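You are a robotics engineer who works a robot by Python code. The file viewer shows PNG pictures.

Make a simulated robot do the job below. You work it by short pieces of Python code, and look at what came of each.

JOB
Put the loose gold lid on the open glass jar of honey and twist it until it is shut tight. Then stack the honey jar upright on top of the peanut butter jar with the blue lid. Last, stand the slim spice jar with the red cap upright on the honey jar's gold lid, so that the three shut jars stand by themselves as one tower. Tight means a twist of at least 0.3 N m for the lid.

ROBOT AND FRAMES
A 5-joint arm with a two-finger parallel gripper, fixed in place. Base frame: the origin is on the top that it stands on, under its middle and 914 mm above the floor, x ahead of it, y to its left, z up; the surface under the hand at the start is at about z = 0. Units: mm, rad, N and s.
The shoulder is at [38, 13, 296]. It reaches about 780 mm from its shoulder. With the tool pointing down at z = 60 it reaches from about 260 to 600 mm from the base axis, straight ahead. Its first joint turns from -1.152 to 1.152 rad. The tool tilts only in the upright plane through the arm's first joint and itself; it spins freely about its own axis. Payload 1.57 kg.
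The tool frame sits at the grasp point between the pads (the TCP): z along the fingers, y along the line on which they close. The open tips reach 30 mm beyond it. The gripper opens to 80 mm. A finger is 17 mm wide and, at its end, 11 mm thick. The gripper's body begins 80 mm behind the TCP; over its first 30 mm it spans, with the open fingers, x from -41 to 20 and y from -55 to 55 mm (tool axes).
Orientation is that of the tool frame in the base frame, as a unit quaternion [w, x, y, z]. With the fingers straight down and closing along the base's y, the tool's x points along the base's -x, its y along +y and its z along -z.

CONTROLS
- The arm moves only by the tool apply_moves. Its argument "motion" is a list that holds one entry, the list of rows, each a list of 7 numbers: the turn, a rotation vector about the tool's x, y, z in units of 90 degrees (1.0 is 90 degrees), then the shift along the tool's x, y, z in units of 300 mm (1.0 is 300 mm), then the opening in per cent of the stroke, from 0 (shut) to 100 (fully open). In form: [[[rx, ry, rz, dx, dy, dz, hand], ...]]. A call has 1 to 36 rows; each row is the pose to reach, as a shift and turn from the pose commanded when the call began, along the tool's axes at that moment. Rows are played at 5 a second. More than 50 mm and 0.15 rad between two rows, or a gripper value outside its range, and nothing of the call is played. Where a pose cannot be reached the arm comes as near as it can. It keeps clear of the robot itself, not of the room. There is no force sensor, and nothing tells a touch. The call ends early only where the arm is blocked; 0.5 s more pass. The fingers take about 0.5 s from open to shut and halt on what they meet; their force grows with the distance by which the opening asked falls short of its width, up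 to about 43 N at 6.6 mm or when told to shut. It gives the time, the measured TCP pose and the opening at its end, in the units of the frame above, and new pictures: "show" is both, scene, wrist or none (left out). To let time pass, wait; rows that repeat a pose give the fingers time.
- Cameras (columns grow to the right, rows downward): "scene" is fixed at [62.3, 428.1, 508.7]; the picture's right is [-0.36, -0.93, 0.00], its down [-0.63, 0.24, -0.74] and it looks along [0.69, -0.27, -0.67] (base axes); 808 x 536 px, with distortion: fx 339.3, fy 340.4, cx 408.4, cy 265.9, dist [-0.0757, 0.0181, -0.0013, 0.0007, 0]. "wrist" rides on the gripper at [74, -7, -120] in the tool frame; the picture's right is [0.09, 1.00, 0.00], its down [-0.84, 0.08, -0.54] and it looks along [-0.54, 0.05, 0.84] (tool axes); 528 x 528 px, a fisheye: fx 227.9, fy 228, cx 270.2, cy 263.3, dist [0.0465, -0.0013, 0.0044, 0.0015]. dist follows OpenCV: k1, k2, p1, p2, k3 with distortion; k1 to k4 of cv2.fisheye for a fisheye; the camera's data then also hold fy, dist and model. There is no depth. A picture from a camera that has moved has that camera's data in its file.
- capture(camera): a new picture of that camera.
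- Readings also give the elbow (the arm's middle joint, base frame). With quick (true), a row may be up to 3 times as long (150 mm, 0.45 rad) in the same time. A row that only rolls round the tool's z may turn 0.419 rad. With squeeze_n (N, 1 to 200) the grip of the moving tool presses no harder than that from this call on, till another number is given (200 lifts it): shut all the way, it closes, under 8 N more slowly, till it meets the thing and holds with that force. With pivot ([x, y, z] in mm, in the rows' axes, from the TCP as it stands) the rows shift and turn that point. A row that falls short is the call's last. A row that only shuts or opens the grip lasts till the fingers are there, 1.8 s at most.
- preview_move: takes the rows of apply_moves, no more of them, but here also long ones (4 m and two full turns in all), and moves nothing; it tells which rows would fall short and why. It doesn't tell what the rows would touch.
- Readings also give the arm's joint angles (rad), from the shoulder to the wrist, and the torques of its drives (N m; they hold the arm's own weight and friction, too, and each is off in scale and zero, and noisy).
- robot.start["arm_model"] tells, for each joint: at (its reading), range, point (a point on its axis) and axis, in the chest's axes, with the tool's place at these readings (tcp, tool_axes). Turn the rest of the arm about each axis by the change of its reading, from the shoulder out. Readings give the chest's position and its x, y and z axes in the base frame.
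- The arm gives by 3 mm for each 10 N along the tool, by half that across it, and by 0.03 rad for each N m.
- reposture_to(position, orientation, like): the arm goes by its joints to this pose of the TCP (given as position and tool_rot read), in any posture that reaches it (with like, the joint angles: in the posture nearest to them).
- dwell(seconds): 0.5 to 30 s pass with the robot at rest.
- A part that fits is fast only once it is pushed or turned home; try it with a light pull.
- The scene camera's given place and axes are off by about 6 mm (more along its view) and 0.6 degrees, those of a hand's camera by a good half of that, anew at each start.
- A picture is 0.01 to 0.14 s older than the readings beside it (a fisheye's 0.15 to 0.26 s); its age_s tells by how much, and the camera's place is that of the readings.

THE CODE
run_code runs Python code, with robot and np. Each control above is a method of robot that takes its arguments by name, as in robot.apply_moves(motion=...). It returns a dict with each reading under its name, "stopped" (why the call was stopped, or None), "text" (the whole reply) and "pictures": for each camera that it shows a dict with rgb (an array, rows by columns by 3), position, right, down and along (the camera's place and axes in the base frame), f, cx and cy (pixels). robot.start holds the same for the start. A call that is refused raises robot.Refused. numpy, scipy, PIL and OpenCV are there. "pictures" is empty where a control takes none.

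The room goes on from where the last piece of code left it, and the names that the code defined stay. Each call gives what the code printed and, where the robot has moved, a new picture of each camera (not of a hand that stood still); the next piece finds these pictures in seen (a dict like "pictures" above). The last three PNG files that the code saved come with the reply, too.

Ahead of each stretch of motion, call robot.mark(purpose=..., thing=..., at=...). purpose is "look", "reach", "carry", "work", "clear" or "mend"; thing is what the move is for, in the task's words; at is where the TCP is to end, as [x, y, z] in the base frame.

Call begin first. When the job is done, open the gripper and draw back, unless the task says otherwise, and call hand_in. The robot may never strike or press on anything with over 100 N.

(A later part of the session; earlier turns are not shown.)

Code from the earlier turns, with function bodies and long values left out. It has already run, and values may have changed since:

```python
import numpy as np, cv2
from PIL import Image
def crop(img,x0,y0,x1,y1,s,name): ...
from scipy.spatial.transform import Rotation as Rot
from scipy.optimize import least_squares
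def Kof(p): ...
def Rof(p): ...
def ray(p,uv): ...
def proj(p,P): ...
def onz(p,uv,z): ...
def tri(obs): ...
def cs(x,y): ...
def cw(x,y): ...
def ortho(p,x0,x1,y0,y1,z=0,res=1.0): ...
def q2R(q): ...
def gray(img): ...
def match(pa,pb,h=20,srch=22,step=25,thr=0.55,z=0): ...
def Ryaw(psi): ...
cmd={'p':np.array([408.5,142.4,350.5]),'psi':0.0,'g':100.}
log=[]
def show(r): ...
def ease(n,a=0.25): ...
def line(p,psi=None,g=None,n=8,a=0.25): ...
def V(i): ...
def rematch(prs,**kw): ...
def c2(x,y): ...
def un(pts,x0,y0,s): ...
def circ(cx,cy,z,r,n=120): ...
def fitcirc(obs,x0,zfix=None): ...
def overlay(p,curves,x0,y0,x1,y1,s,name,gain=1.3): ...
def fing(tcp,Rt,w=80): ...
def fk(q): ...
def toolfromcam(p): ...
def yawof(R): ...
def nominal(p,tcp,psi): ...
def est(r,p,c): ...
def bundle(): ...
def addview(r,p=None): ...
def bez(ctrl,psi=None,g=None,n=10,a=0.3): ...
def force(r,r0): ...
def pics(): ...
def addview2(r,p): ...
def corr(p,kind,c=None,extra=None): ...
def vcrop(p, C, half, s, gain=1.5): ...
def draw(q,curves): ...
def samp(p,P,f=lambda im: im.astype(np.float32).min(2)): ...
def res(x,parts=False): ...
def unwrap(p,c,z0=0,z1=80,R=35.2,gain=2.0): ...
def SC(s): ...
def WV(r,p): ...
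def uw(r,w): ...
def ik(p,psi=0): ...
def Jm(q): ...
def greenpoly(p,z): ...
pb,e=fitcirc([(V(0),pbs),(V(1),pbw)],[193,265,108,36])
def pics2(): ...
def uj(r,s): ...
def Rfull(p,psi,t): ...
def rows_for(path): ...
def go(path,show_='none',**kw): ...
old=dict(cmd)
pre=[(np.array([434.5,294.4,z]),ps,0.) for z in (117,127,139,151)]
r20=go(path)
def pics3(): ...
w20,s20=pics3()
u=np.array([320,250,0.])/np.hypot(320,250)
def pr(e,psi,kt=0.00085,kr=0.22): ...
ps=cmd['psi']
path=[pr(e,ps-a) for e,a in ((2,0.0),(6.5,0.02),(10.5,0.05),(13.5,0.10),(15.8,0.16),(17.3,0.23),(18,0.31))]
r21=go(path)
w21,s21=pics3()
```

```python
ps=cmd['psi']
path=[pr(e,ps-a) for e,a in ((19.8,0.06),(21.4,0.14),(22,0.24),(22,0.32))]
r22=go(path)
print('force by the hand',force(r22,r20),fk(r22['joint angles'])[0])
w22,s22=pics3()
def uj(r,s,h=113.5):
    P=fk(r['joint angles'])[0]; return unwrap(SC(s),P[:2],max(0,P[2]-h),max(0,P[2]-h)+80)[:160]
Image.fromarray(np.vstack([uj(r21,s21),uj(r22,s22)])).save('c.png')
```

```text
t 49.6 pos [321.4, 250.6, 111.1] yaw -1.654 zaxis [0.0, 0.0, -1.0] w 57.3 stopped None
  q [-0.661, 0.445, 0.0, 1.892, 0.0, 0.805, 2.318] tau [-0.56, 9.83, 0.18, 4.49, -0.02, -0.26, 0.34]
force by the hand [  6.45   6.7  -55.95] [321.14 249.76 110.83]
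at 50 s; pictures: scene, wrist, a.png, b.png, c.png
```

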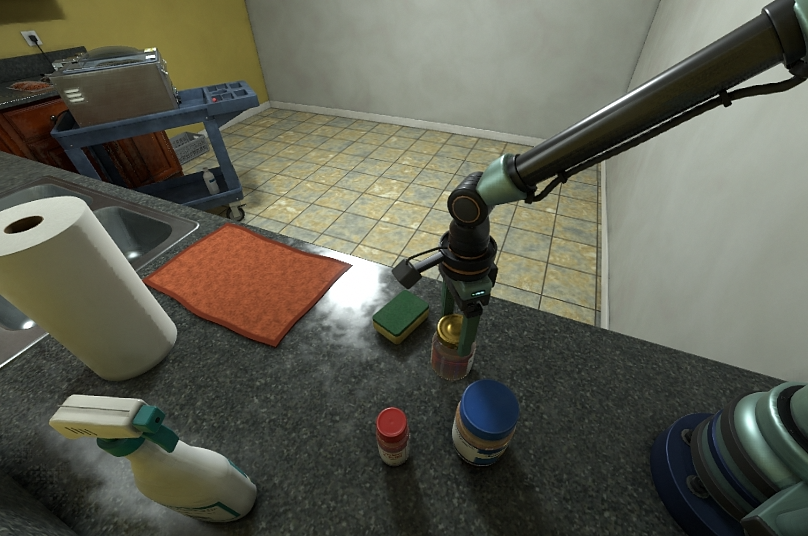

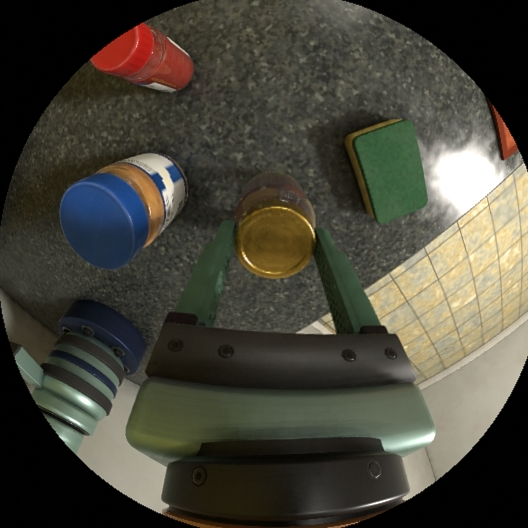

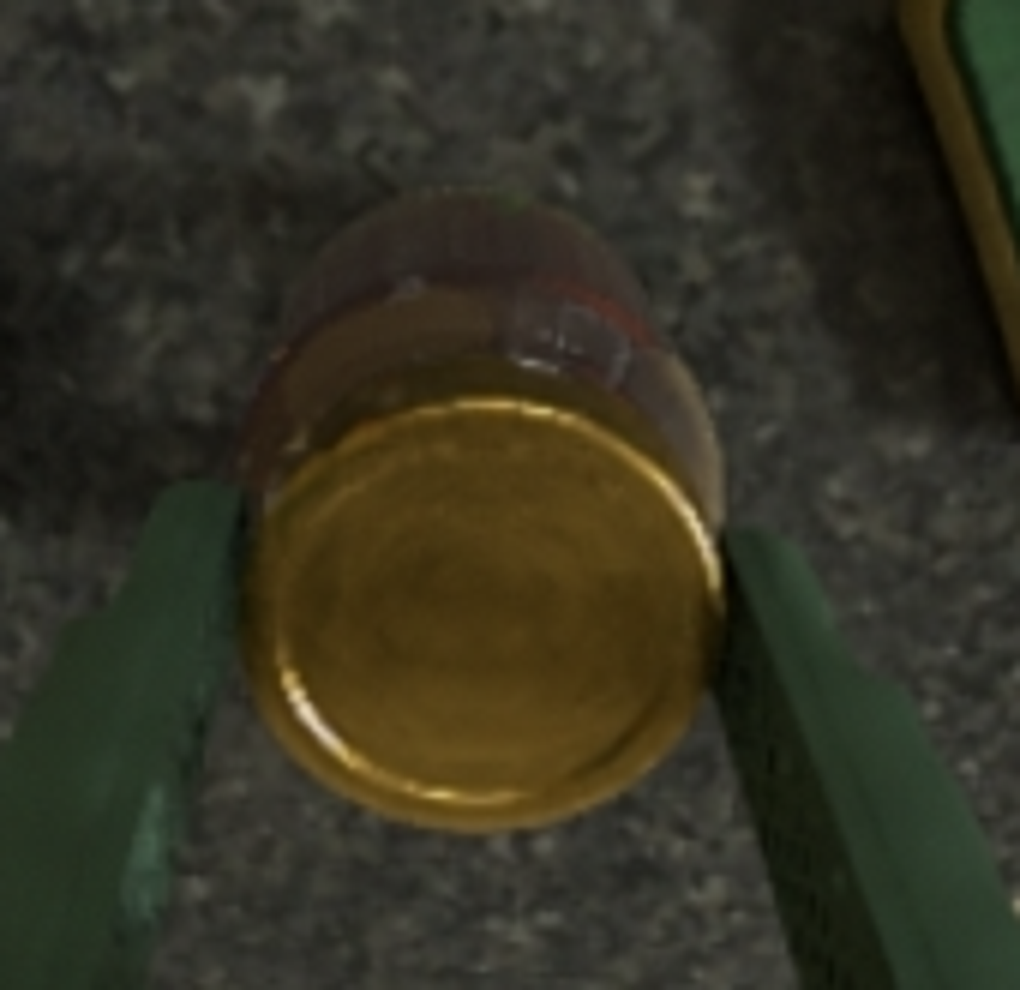

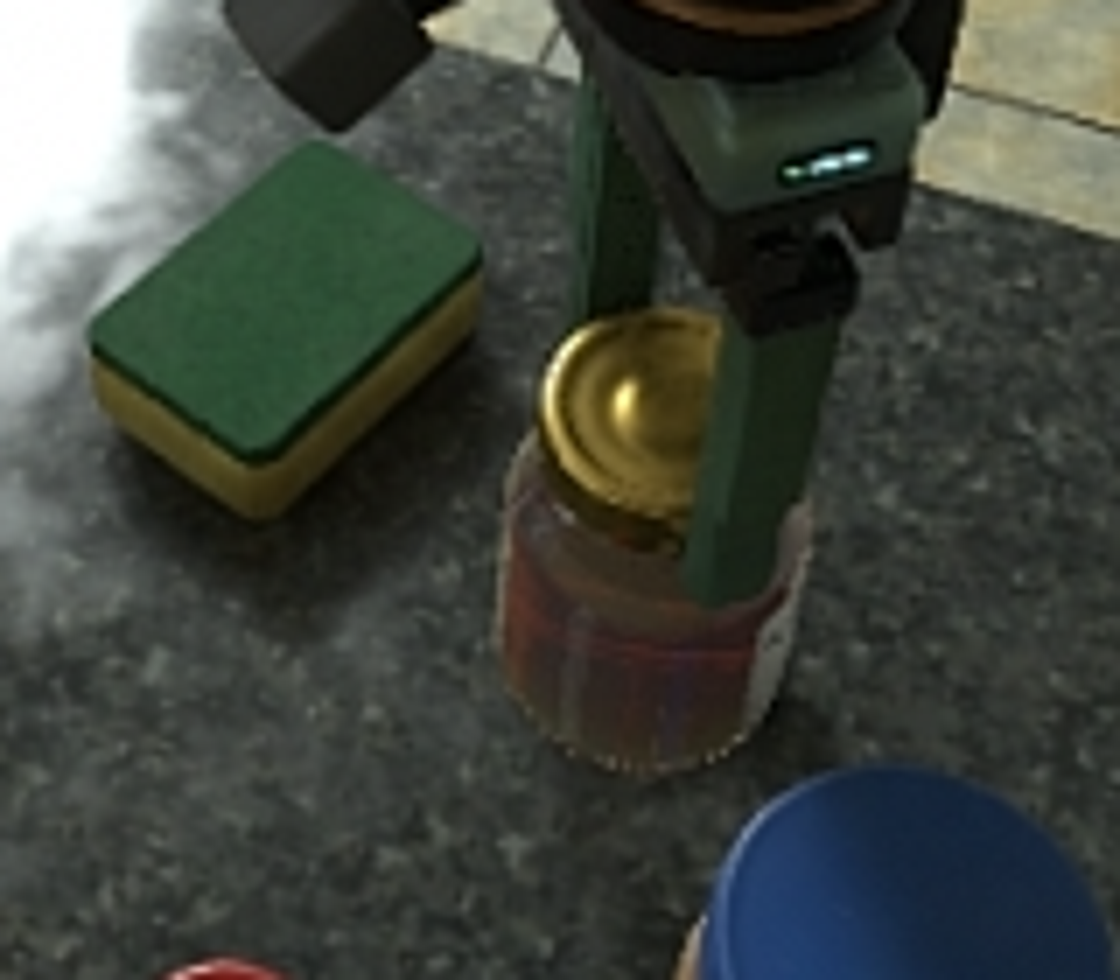

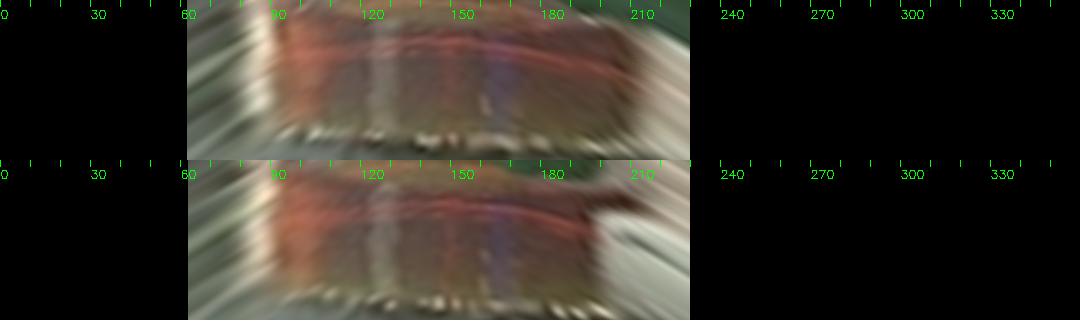

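```python
robot.mark(purpose='work',thing='gold lid',at=[320.7,250.1,127])
ps=cmd['psi']; C=np.array([320.7,250.1,0])
def Z(z): return C+[0,0,z]
p0,t0=cmd['p'].copy(),cmd['t']
path=[(p0+(Z(110.8)-p0)*s,ps+0.012*s,0.,t0*(1-s)) for s in (0.3,0.7,1.0)]
ps+=0.012
path+=[(Z(110.8),ps,86.)]
path+=[(Z(z),ps+a,g) for z,a,g in ((116,0.0,86),(125,0.08,86),(132,0.2,86),(134,0.33,78),(134,0.46,60),(134,0.56,44),(133.5,0.62,40),(131,0.64,40),(128.5,0.64,40))]
print(robot.preview_move(motion=[rows_for(path)])['text'])
r23=go(path)
w23,s23=pics3()
```

```text
every row is in reach
t 52.7 pos [320.3, 249.0, 129.0] yaw -1.022 zaxis [0.006, 0.003, -1.0] w 31.5 stopped None
  q [-0.66, 0.394, 0.0, 1.89, 0.0, 0.85, 1.679] tau [-1.13, -6.84, 0.41, -1.9, -0.03, -0.08, 0.07]
at 53 s; pictures: scene, wrist, a.png, b.png
```

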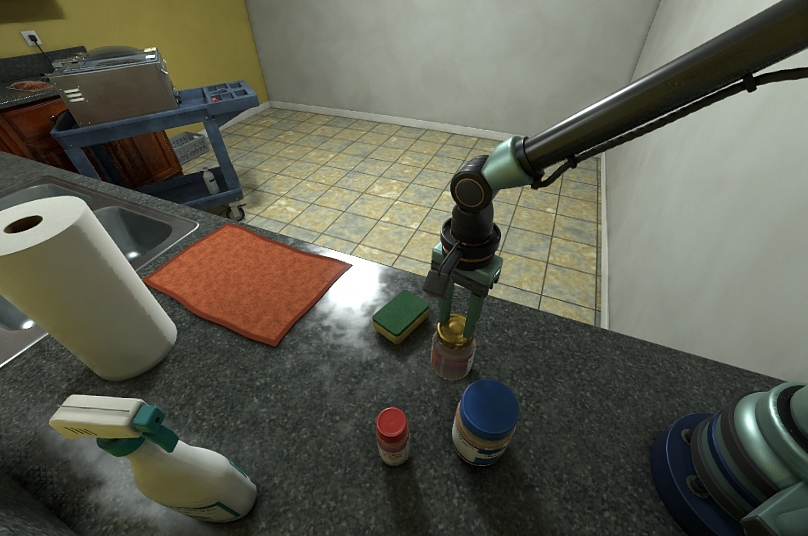

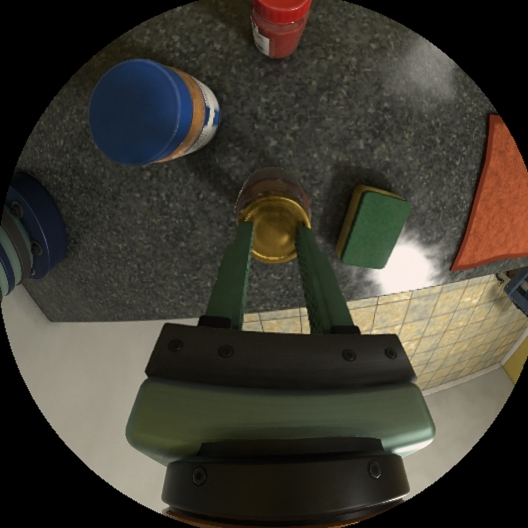

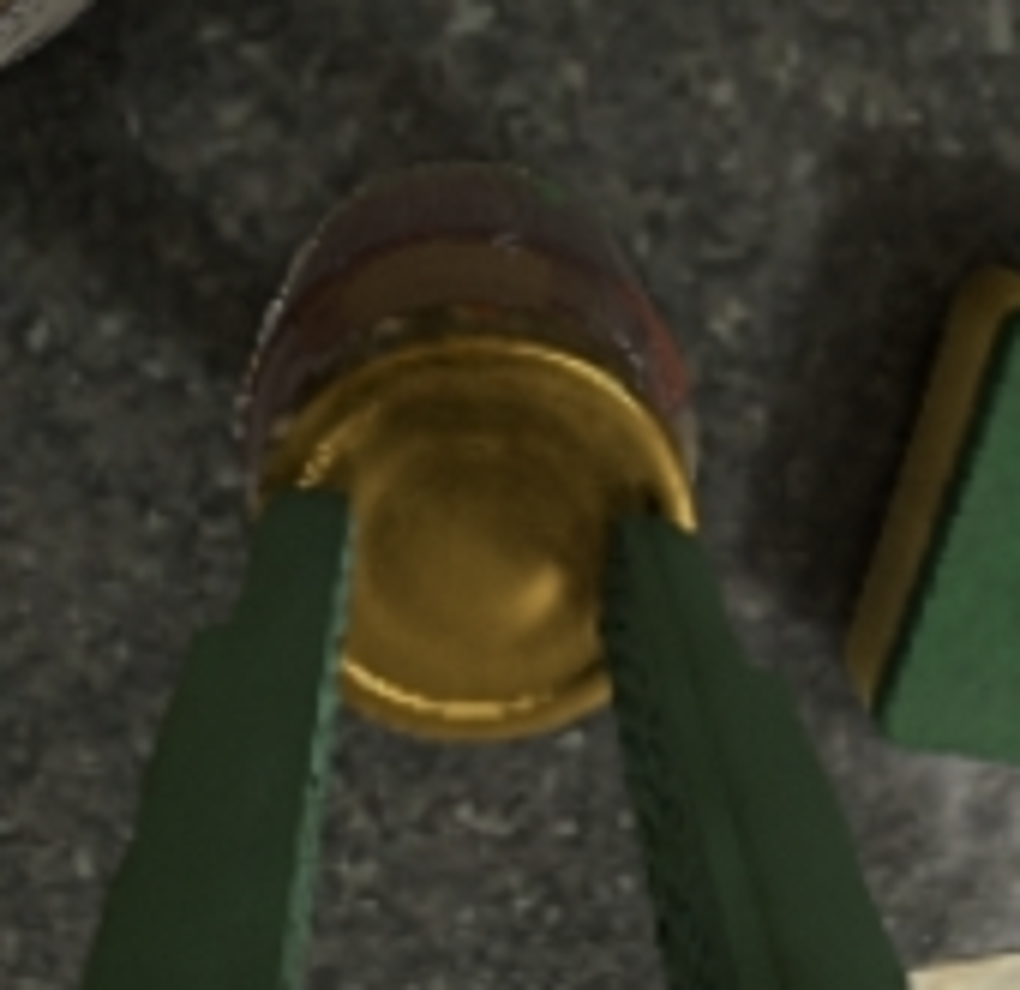

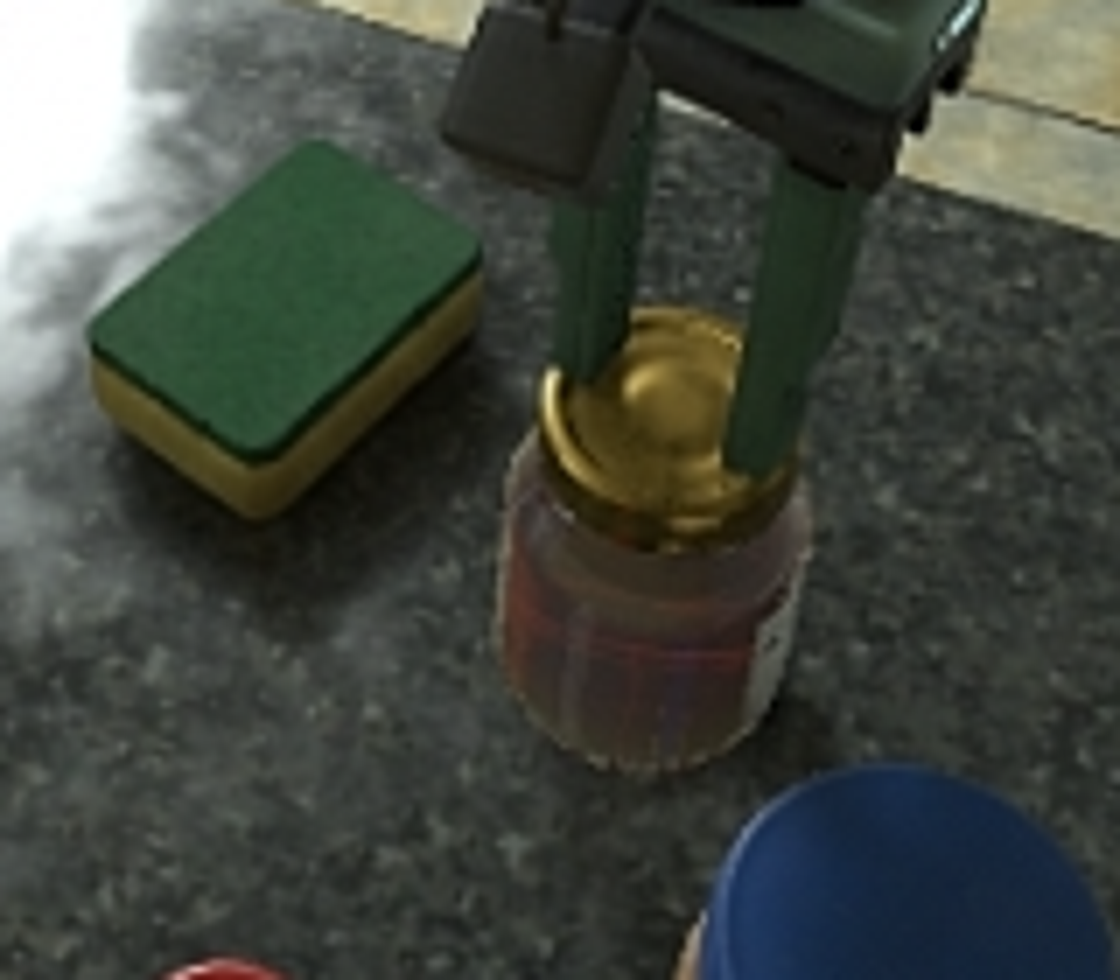

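```python
print('force',force(r23,r20),fk(r23['joint angles'])[0])
def pr(e,psi,kt=0.00085,kr=0.22): return (np.array([320.7,250.1,128.6-e])-u*kr*max(e,0),psi,40.,-kt*max(e,0))
ps=cmd['psi']
path=[pr(e,ps-a) for e,a in ((4,0.0),(8.5,0.02),(12.5,0.05),(15.5,0.10),(18,0.16),(20,0.23),(21.3,0.31),(21.8,0.40))]
print(robot.preview_move(motion=[rows_for(path)])['text'])
r24=go(path)
print('force by the hand',force(r24,r20),fk(r24['joint angles'])[0])
w24,s24=pics3()
def uc(s,c=(320.9,250.2)): return unwrap(SC(s),c)
Image.fromarray(np.vstack([uc(s22),uc(s23),uc(s24)])).save('c.png')
```

```text
force [-1.07  2.62 -8.33] [321.45 249.48 129.98]
every row is in reach
t 54.3 pos [321.3, 249.9, 129.8] yaw -1.129 zaxis [-0.002, 0.001, -1.0] w 31.5 stopped stopped in row 6: the arm was blocked; the commanded pose is now the measured one
  q [-0.661, 0.4, 0.0, 1.881, 0.0, 0.86, 1.792] tau [0.09, -6.12, 0.21, -1.66, -0.02, -0.24, 0.11]
force by the hand [  1.37   0.72 -10.6 ] [321.52 250.05 129.98]
at 54 s; pictures: scene, wrist, a.png, b.png, c.png
```

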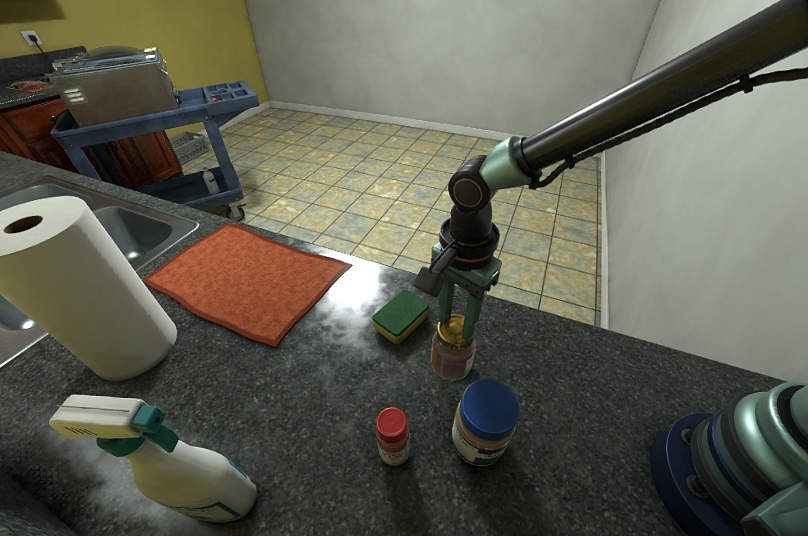

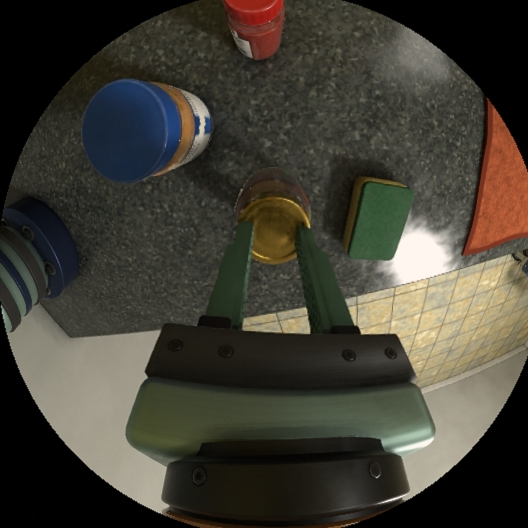

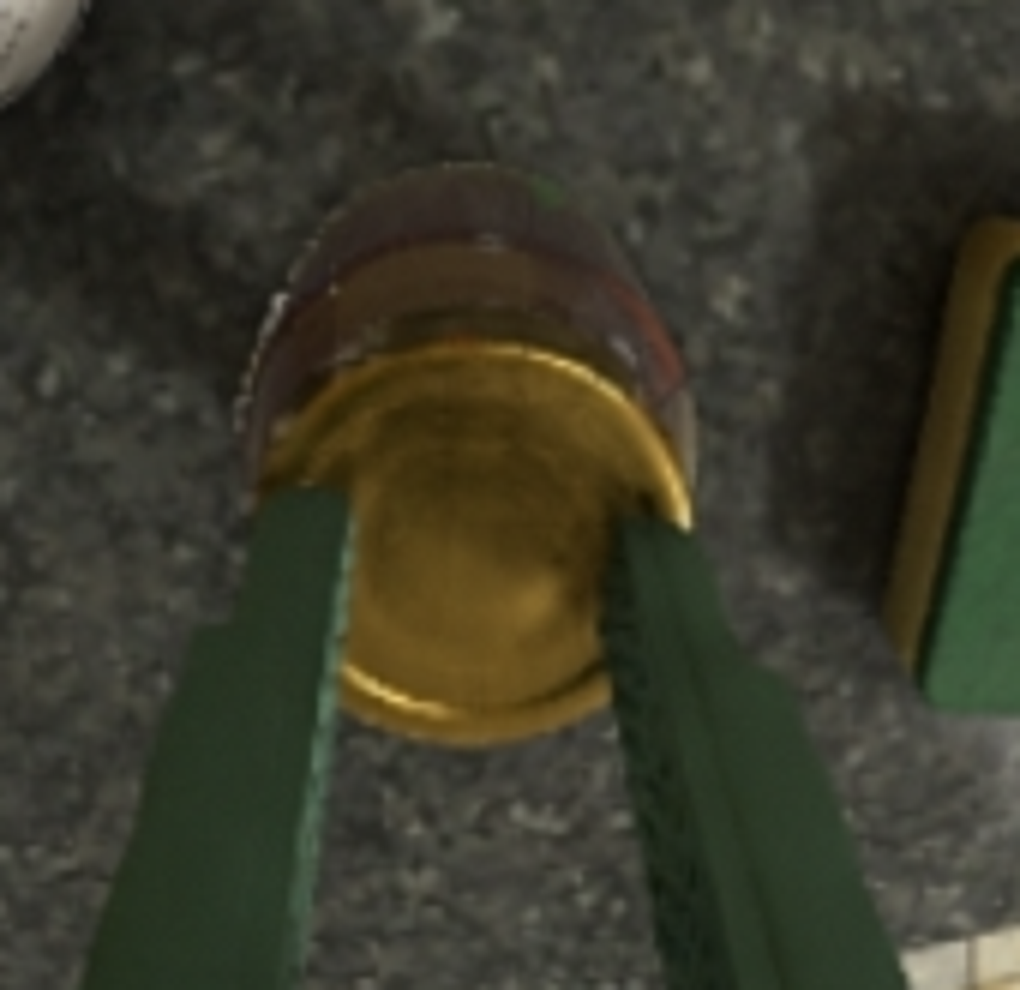

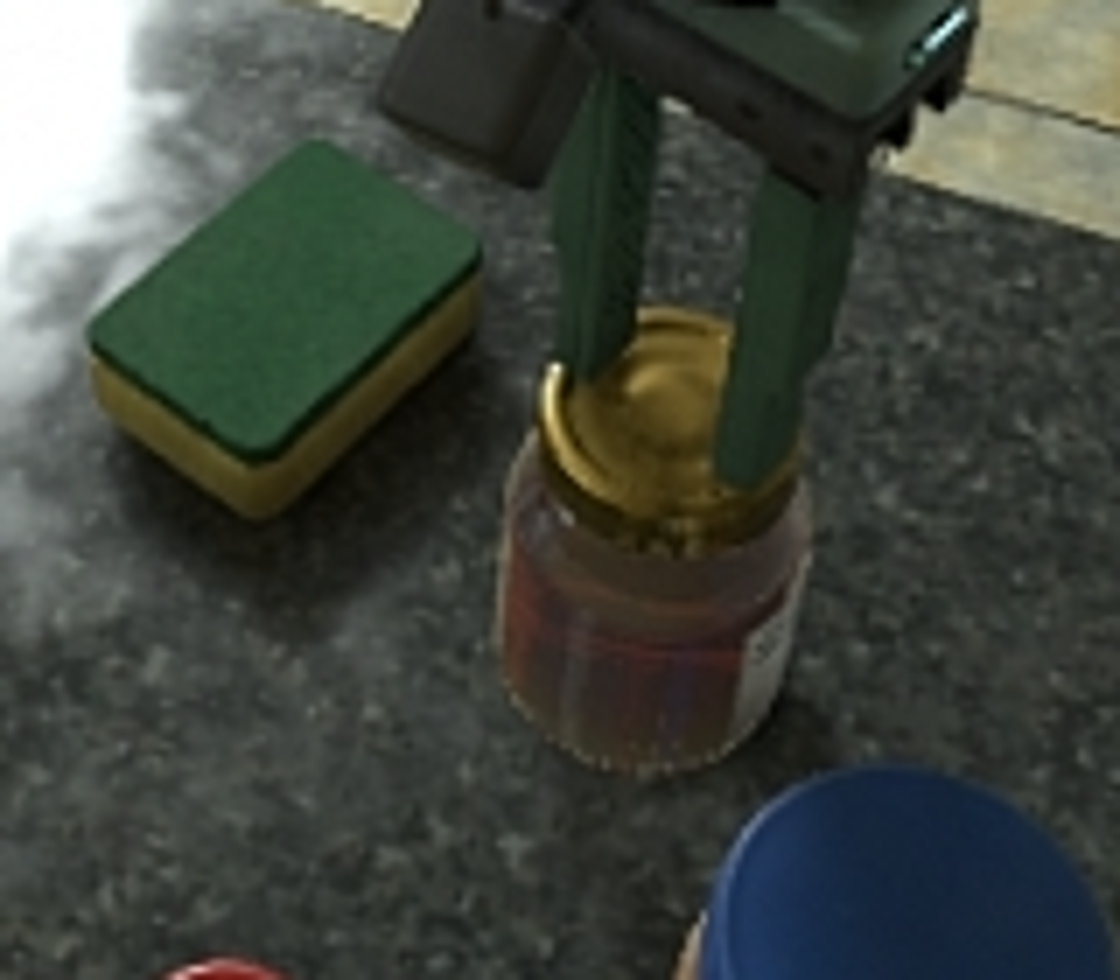

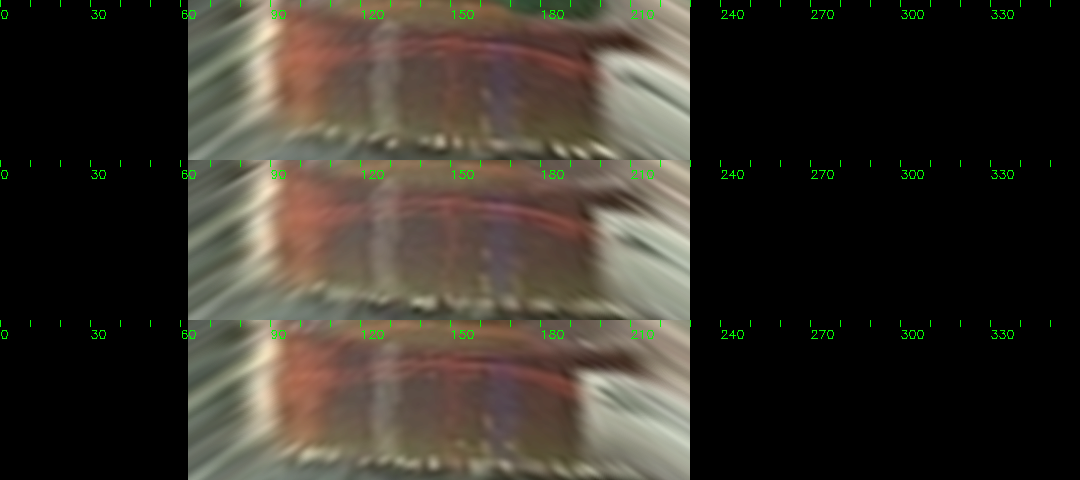

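```python
cmd.update(p=np.array([321.4,250.0,129.0]),psi=-1.129,g=40.,t=0.)
def pr(e,psi,kt=0.00085,kr=0.22): return (np.array([321.2,250.1,129.5-e])-u*kr*max(e,0),psi,40.,-kt*max(e,0))
robot.mark(purpose='work',thing='gold lid',at=[321,250,129])
res25=[]
for seq in (((4,0.0),(8.5,0.01),(12.3,0.04),(14.8,0.09),(16.2,0.15),(16.8,0.21)),((17.8,0.04),(18.8,0.08),(19.6,0.12),(19.8,0.16)),((20.8,0.04),(21.8,0.08),(22.6,0.12),(22.8,0.16))):
    ps=cmd['psi']; r25=go([pr(e,ps-a) for e,a in seq])
    F=force(r25,r20); print('force by the hand',F,fk(r25['joint angles'])[0])
    res25.append((r25,robot.capture(camera='scene')['pictures']['scene']))
    if r25['stopped'] or -F[2]>70: break
w25,s25=pics3()
Image.fromarray(np.vstack([uc(s24)]+[uc(s) for r,s in res25])).save('c.png')
```

```text
t 56.1 pos [321.0, 251.1, 129.3] yaw -1.293 zaxis [0.002, -0.001, -1.0] w 31.5 stopped stopped in row 6: the arm was blocked; the commanded pose is now the measured one
  q [-0.663, 0.403, 0.0, 1.878, 0.0, 0.86, 1.955] tau [0.03, -5.47, 0.25, -1.67, -0.02, -0.19, 0.12]
force by the hand [  1.86   1.3  -12.4 ] [321.56 251.12 129.61]
at 56 s; pictures: scene, wrist, a.png, b.png, c.png
```

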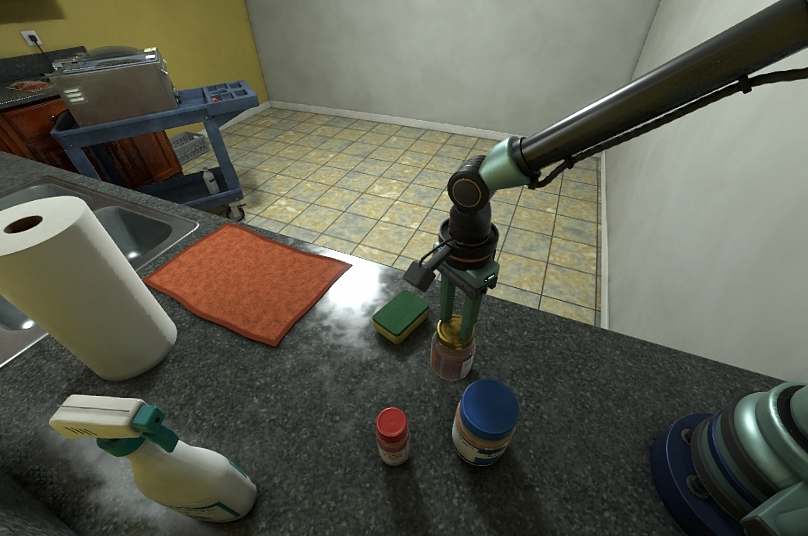

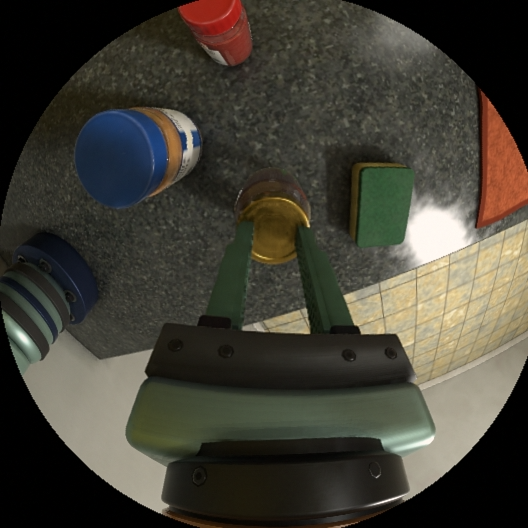

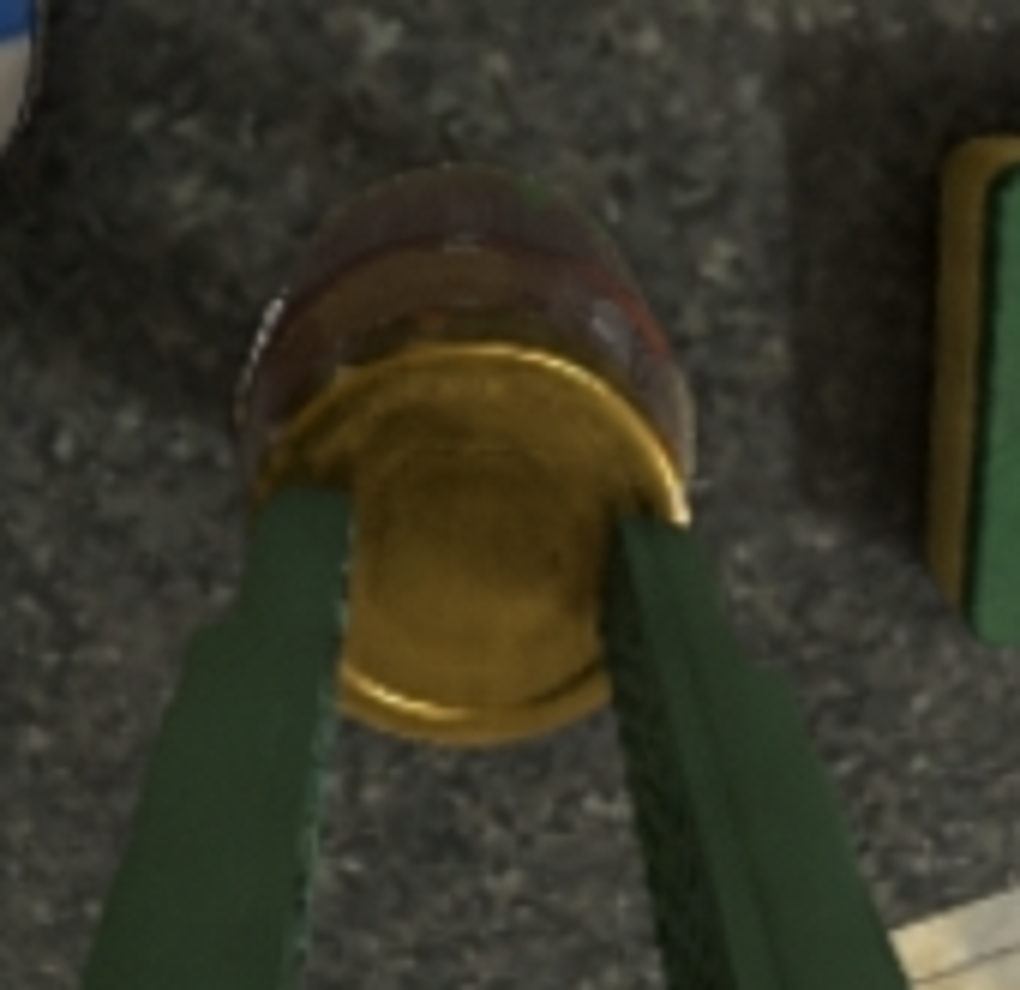

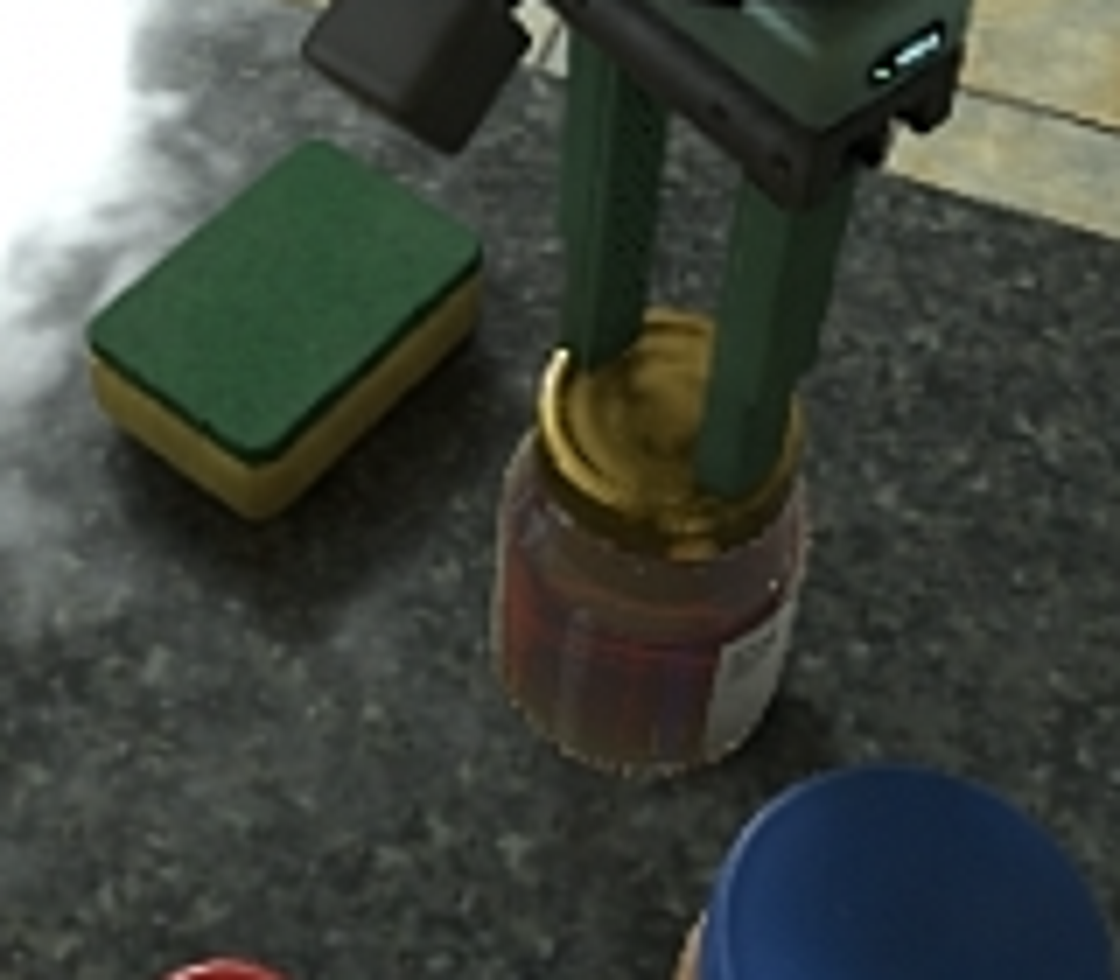

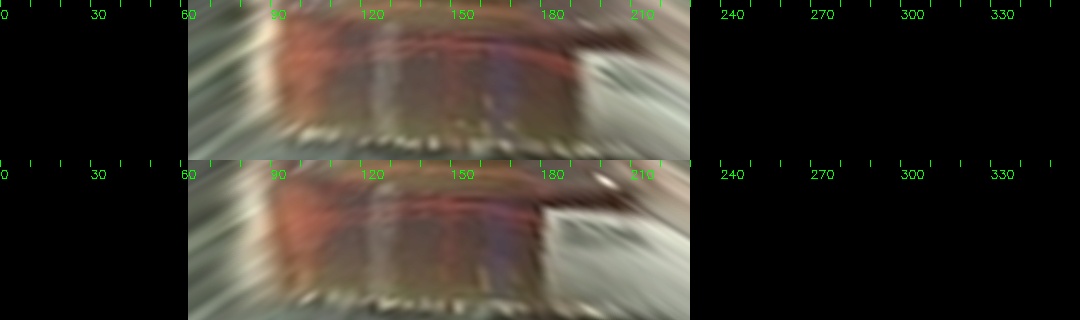

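```python
cmd.update(p=np.array([321.3,251.0,128.0]),psi=-1.293,g=40.,t=0.)
def addview3(r,p):
    old=cmd['psi']; cmd['psi']=yawof(q2R(r['tool_rot'])); i=addview2(r,p); cmd['psi']=old; return i
i7=addview3(r25,w25)
rematch([(0,i7),(1,i7),(3,i7)],thr=0.65,srch=8,step=15); bundle()
v=V(i7); print(v['tcp'])
e=un([(340,712),(400,738),(470,747),(545,735),(610,705),(691,515),(665,430),(600,368),(540,346),(470,338),(400,348),(340,378),(262,490)],195,140,6)
print('lid',fitcirc([(v,e)],[321,251,98,28.6],zfix=97.8))
def bluefit(p,z=112.9):
    o=ortho(p,130,255,205,330,z,res=0.25).astype(float)
    m=((o[...,2]>o[...,0]*1.6)&(o[...,2]>40)).astype(np.uint8); m=cv2.morphologyEx(m,cv2.MORPH_OPEN,np.ones((9,9)))
    c=max(cv2.findContours(m,cv2.RETR_EXTERNAL,cv2.CHAIN_APPROX_NONE)[0],key=cv2.contourArea)[:,0]
    P=np.c_[130+c[:,0]/4,329.75-c[:,1]/4]; d=p['position'][:2]-pb[:2]; d/=np.linalg.norm(d)
    P=P[(P-pb[:2])@d<0]
    s=least_squares(lambda x:np.linalg.norm(P-x[:2],axis=1)-x[2],[191,268,35]); return s.x
for i in (0,1,i7): print(i,bluefit(V(i)),bluefit(V(i),111.5))
cv=[circ(*pb,60)]
Image.fromarray(draw(vcrop(v,[pb[0],pb[1],90],60,8),cv)).save('a.png')
```

```text
(0, 7) 282; (1, 7) 354; (3, 7) 208; 
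scene [  1.05   1.23  -9.3    5.86  -5.27 -10.86] [1.1  0.44 1.19 0.21 2.06 1.86]
wrist [-3.15  2.62 -6.19  8.42 -3.51 -3.64] [0.34 0.31 0.57 0.93 1.9  2.69]
z0,finger [ 0.08 -0.28  1.19  0.41]
  1 [-1.    0.54 -1.19 -2.86  1.24  0.97]
  2 [  0.42   0.63  -0.11  -0.43  -0.41 -20.53]
  3 [  0.69   0.5    1.05  -1.56   1.22 -12.25]
  4 [ 0.94  0.13 -0.22 -1.61  2.3   0.21]
  5 [-0.25 -0.01  1.06 -1.21 -0.27 -0.19]
  6 [-0.57 -0.74 -0.13 -0.7  -0.67  1.44]
  7 [-0.16 -1.07 -0.81 -0.08 -0.14  6.91]
rms [0.11, 0.16, 0.18, 0.11, 0.09, 0.17, 0.17, 0.2, 0.17, 0.13, 0.13, 0.17, 0.14, 0.12, 0.12, 0.35, 0.14, 0.16, 0.13] [array([-0.08,  0.32,  0.19, -0.26]), array([-0.22, -0.8 , -0.69,  0.11]), array([-0.41, -0.56, -0.45, -0.19])]
[321.11 249.55 129.13]
lid (array([320.96, 249.25,  98.  ,  28.94]), np.float64(0.3673024365997389))
0 [192.17 267.83  33.81] [192.61 267.31  33.98]
1 [192.14 269.25  34.08] [191.62 269.73  34.22]
7 [193.12 269.3   33.83] [192.16 268.84  34.17]
at 56 s; pictures: a.png
```

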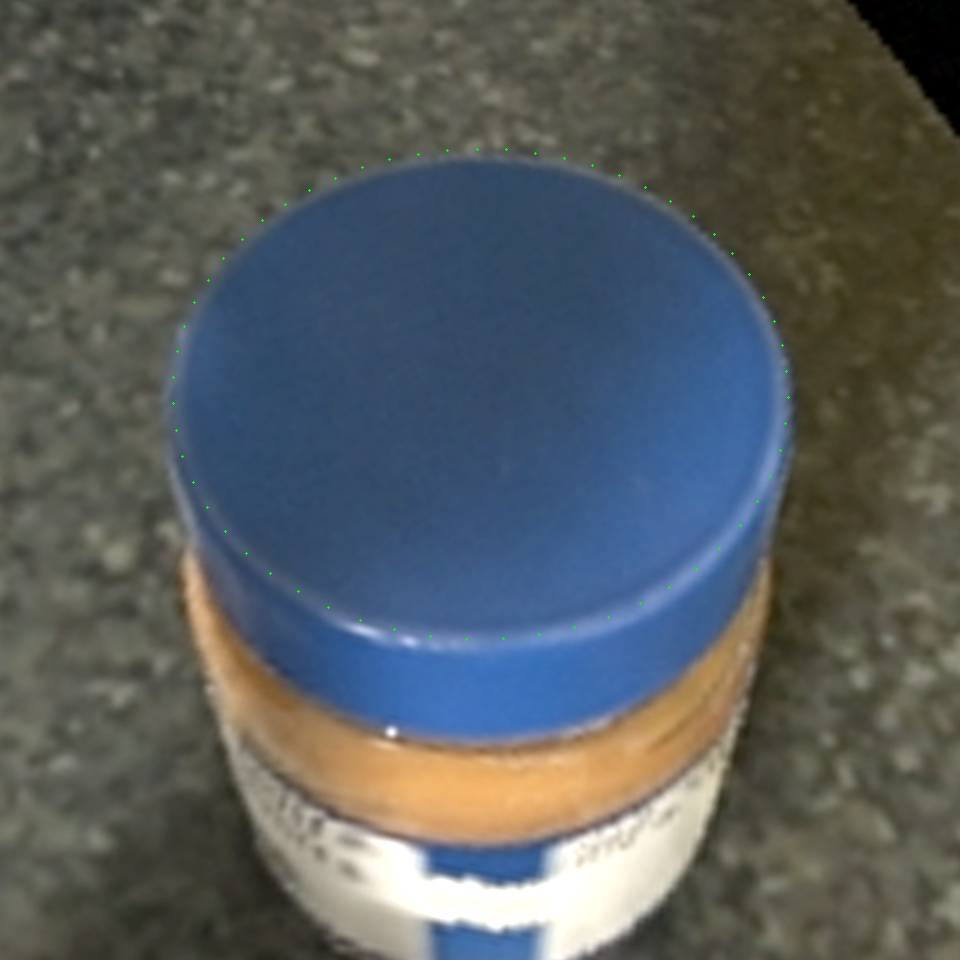

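```python
robot.mark(purpose='reach',thing='honey jar',at=[321.2,250.8,115.5])
ps=cmd['psi']
path=[(np.array([321.2,250.8,z]),ps,g) for z,g in ((132.5,40),(134.5,55),(134.5,90),(130,90),(122,90),(116.8,90),(115.3,90),(115.3,0))]
r26=go(path)
w26,s26=pics3()
```

```text
t 58.8 pos [321.1, 250.9, 116.0] yaw -1.293 zaxis [0.0, -0.003, -1.0] w 58.4 stopped None
  q [-0.661, 0.433, 0.0, 1.888, 0.0, 0.822, 1.957] tau [-0.17, -7.76, 0.34, -2.98, -0.04, -0.1, -0.05]
at 59 s; pictures: scene, wrist, a.png, b.png
```

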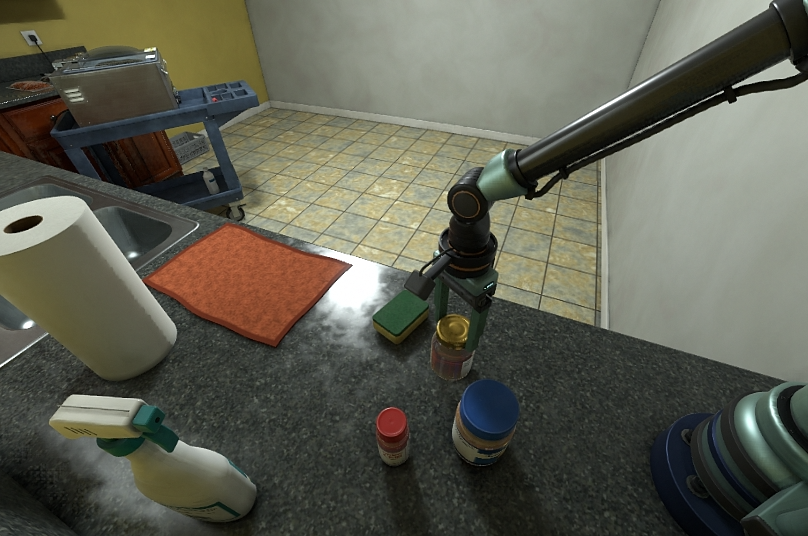

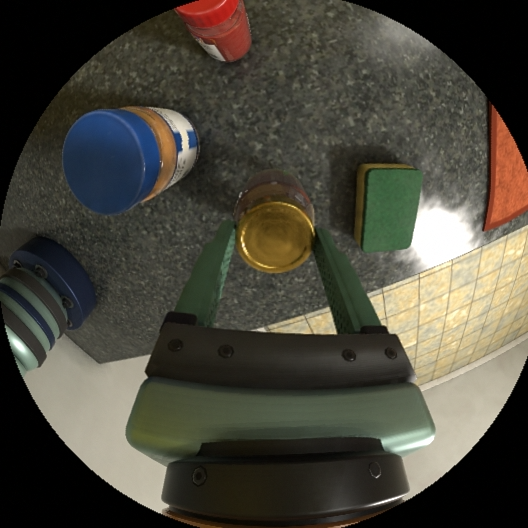

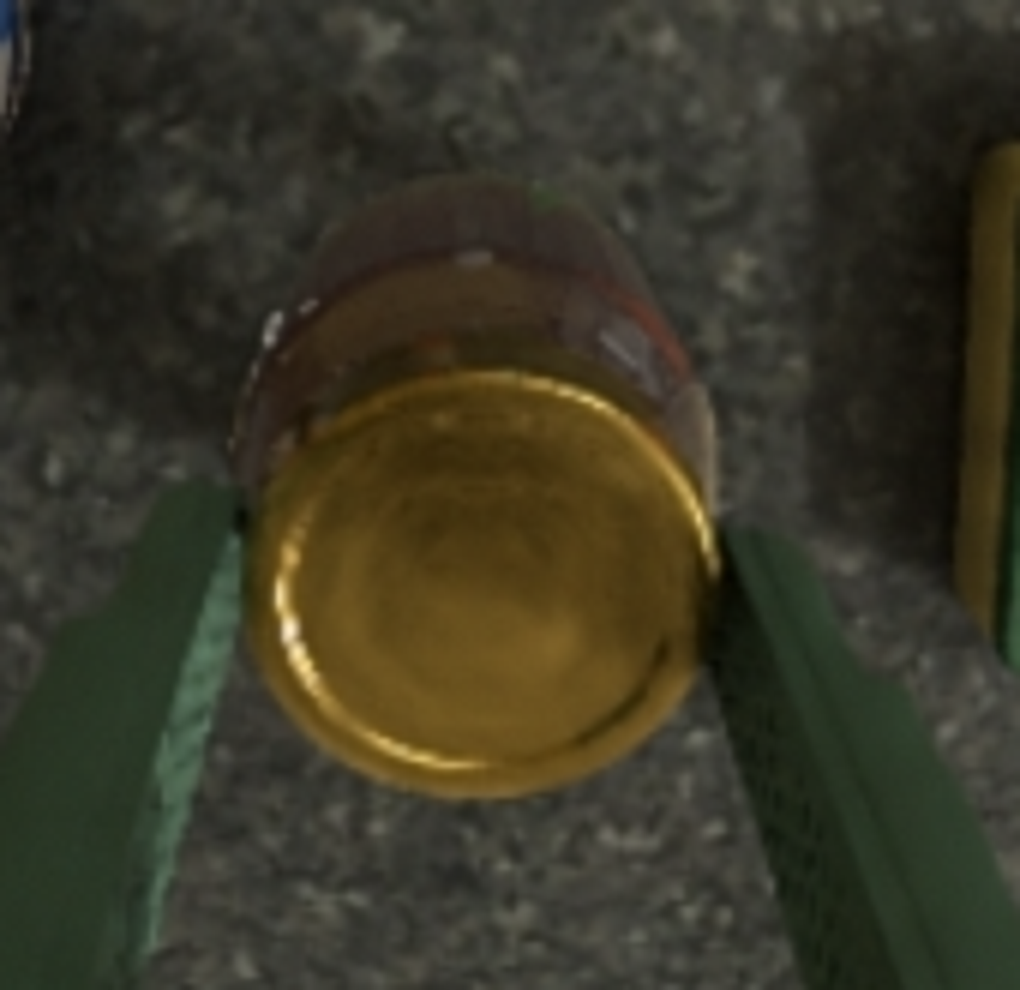

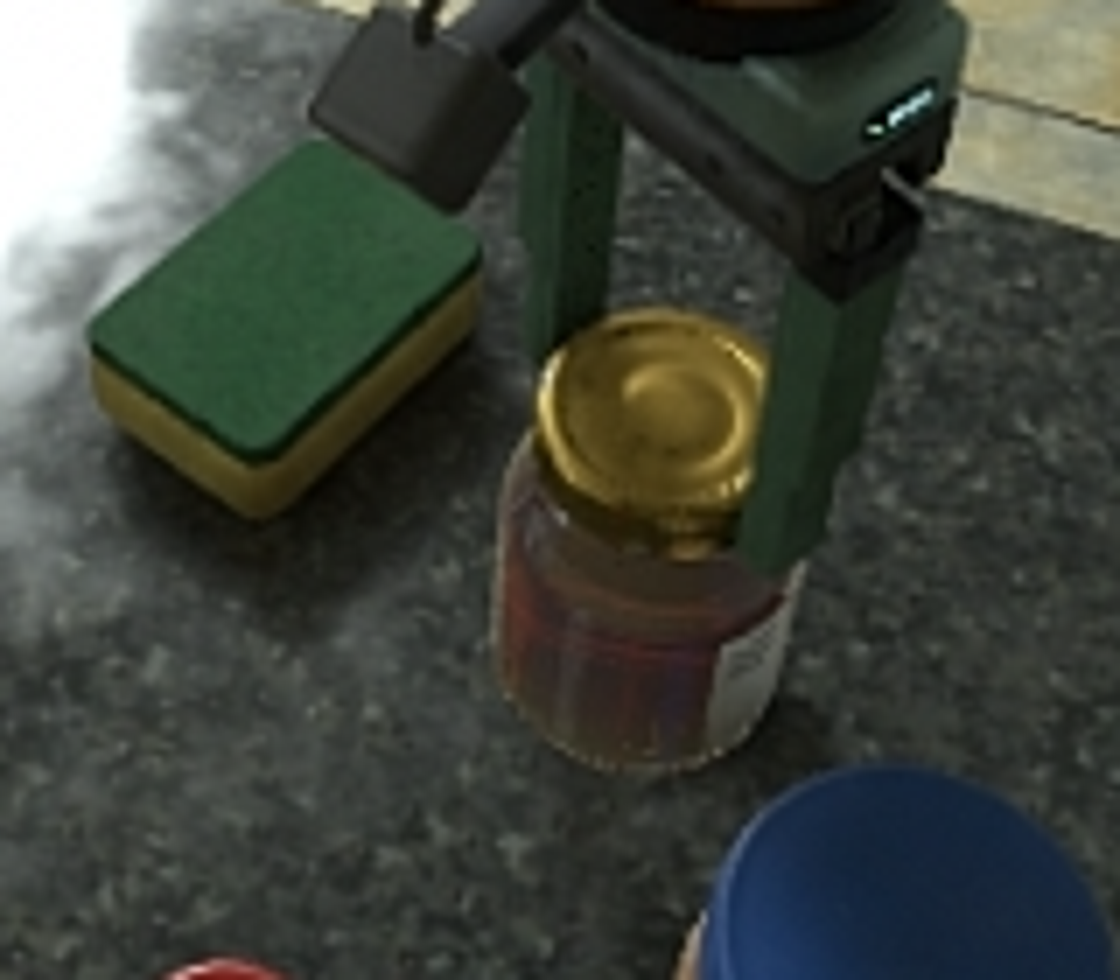

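```python
PX,PY=192.2,269.0
path=bez([[321,251,250],[310,252,275],[PX,PY,275],[PX,PY,235]],n=14,a=0.3)
for p,psi,g in path: print(p,'jar bottom',round(p[2]-116),'gap',round(float(np.hypot(p[0]-PX,p[1]-PY)-74)))
print(robot.preview_move(motion=[rows_for(path)])['text'])
robot.mark(purpose='carry',thing='honey jar onto the peanut butter jar',at=[PX,PY,228])
r27=go(path)
def pics4():
    w=robot.capture(camera='wrist')['pictures']['wrist']; s=robot.capture(camera='scene')['pictures']['scene']
    crop(w['rgb'],195,110,365,305,5,'a.png'); crop(s['rgb'],420,290,590,480,5,'b.png'); return w,s
w27,s27=pics4()
```

```text
[321.19 250.8  118.4 ] jar bottom 2 gap 56
[321.14 250.82 127.69] jar bottom 12 gap 56
[320.89 250.87 143.17] jar bottom 27 gap 56
[320.01 251.   164.83] jar bottom 49 gap 55
[317.39 251.36 190.7 ] jar bottom 75 gap 52
[311.47 252.16 215.99] jar bottom 100 gap 46
[299.41 253.82 238.83] jar bottom 123 gap 34
[279.45 256.59 254.95] jar bottom 139 gap 14
[254.79 260.06 262.04] jar bottom 146 gap -11
[229.11 263.71 261.58] jar bottom 146 gap -37
[208.58 266.65 255.52] jar bottom 140 gap -57
[196.36 268.4  246.39] jar bottom 130 gap -70
[192.47 268.96 238.08] jar bottom 122 gap -74
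[192.2 269.  235. ] jar bottom 119 gap -74
every row is in reach
t 61.9 pos [193.2, 268.4, 235.1] yaw -1.293 zaxis [-0.001, -0.002, -1.0] w 58.4 stopped None
  q [-0.948, -0.07, 0.0, 2.072, 0.0, 1.141, 2.243] tau [0.14, -6.65, 0.31, -4.48, -0.03, -0.07, -0.01]
at 62 s; pictures: scene, wrist, a.png, b.png
```

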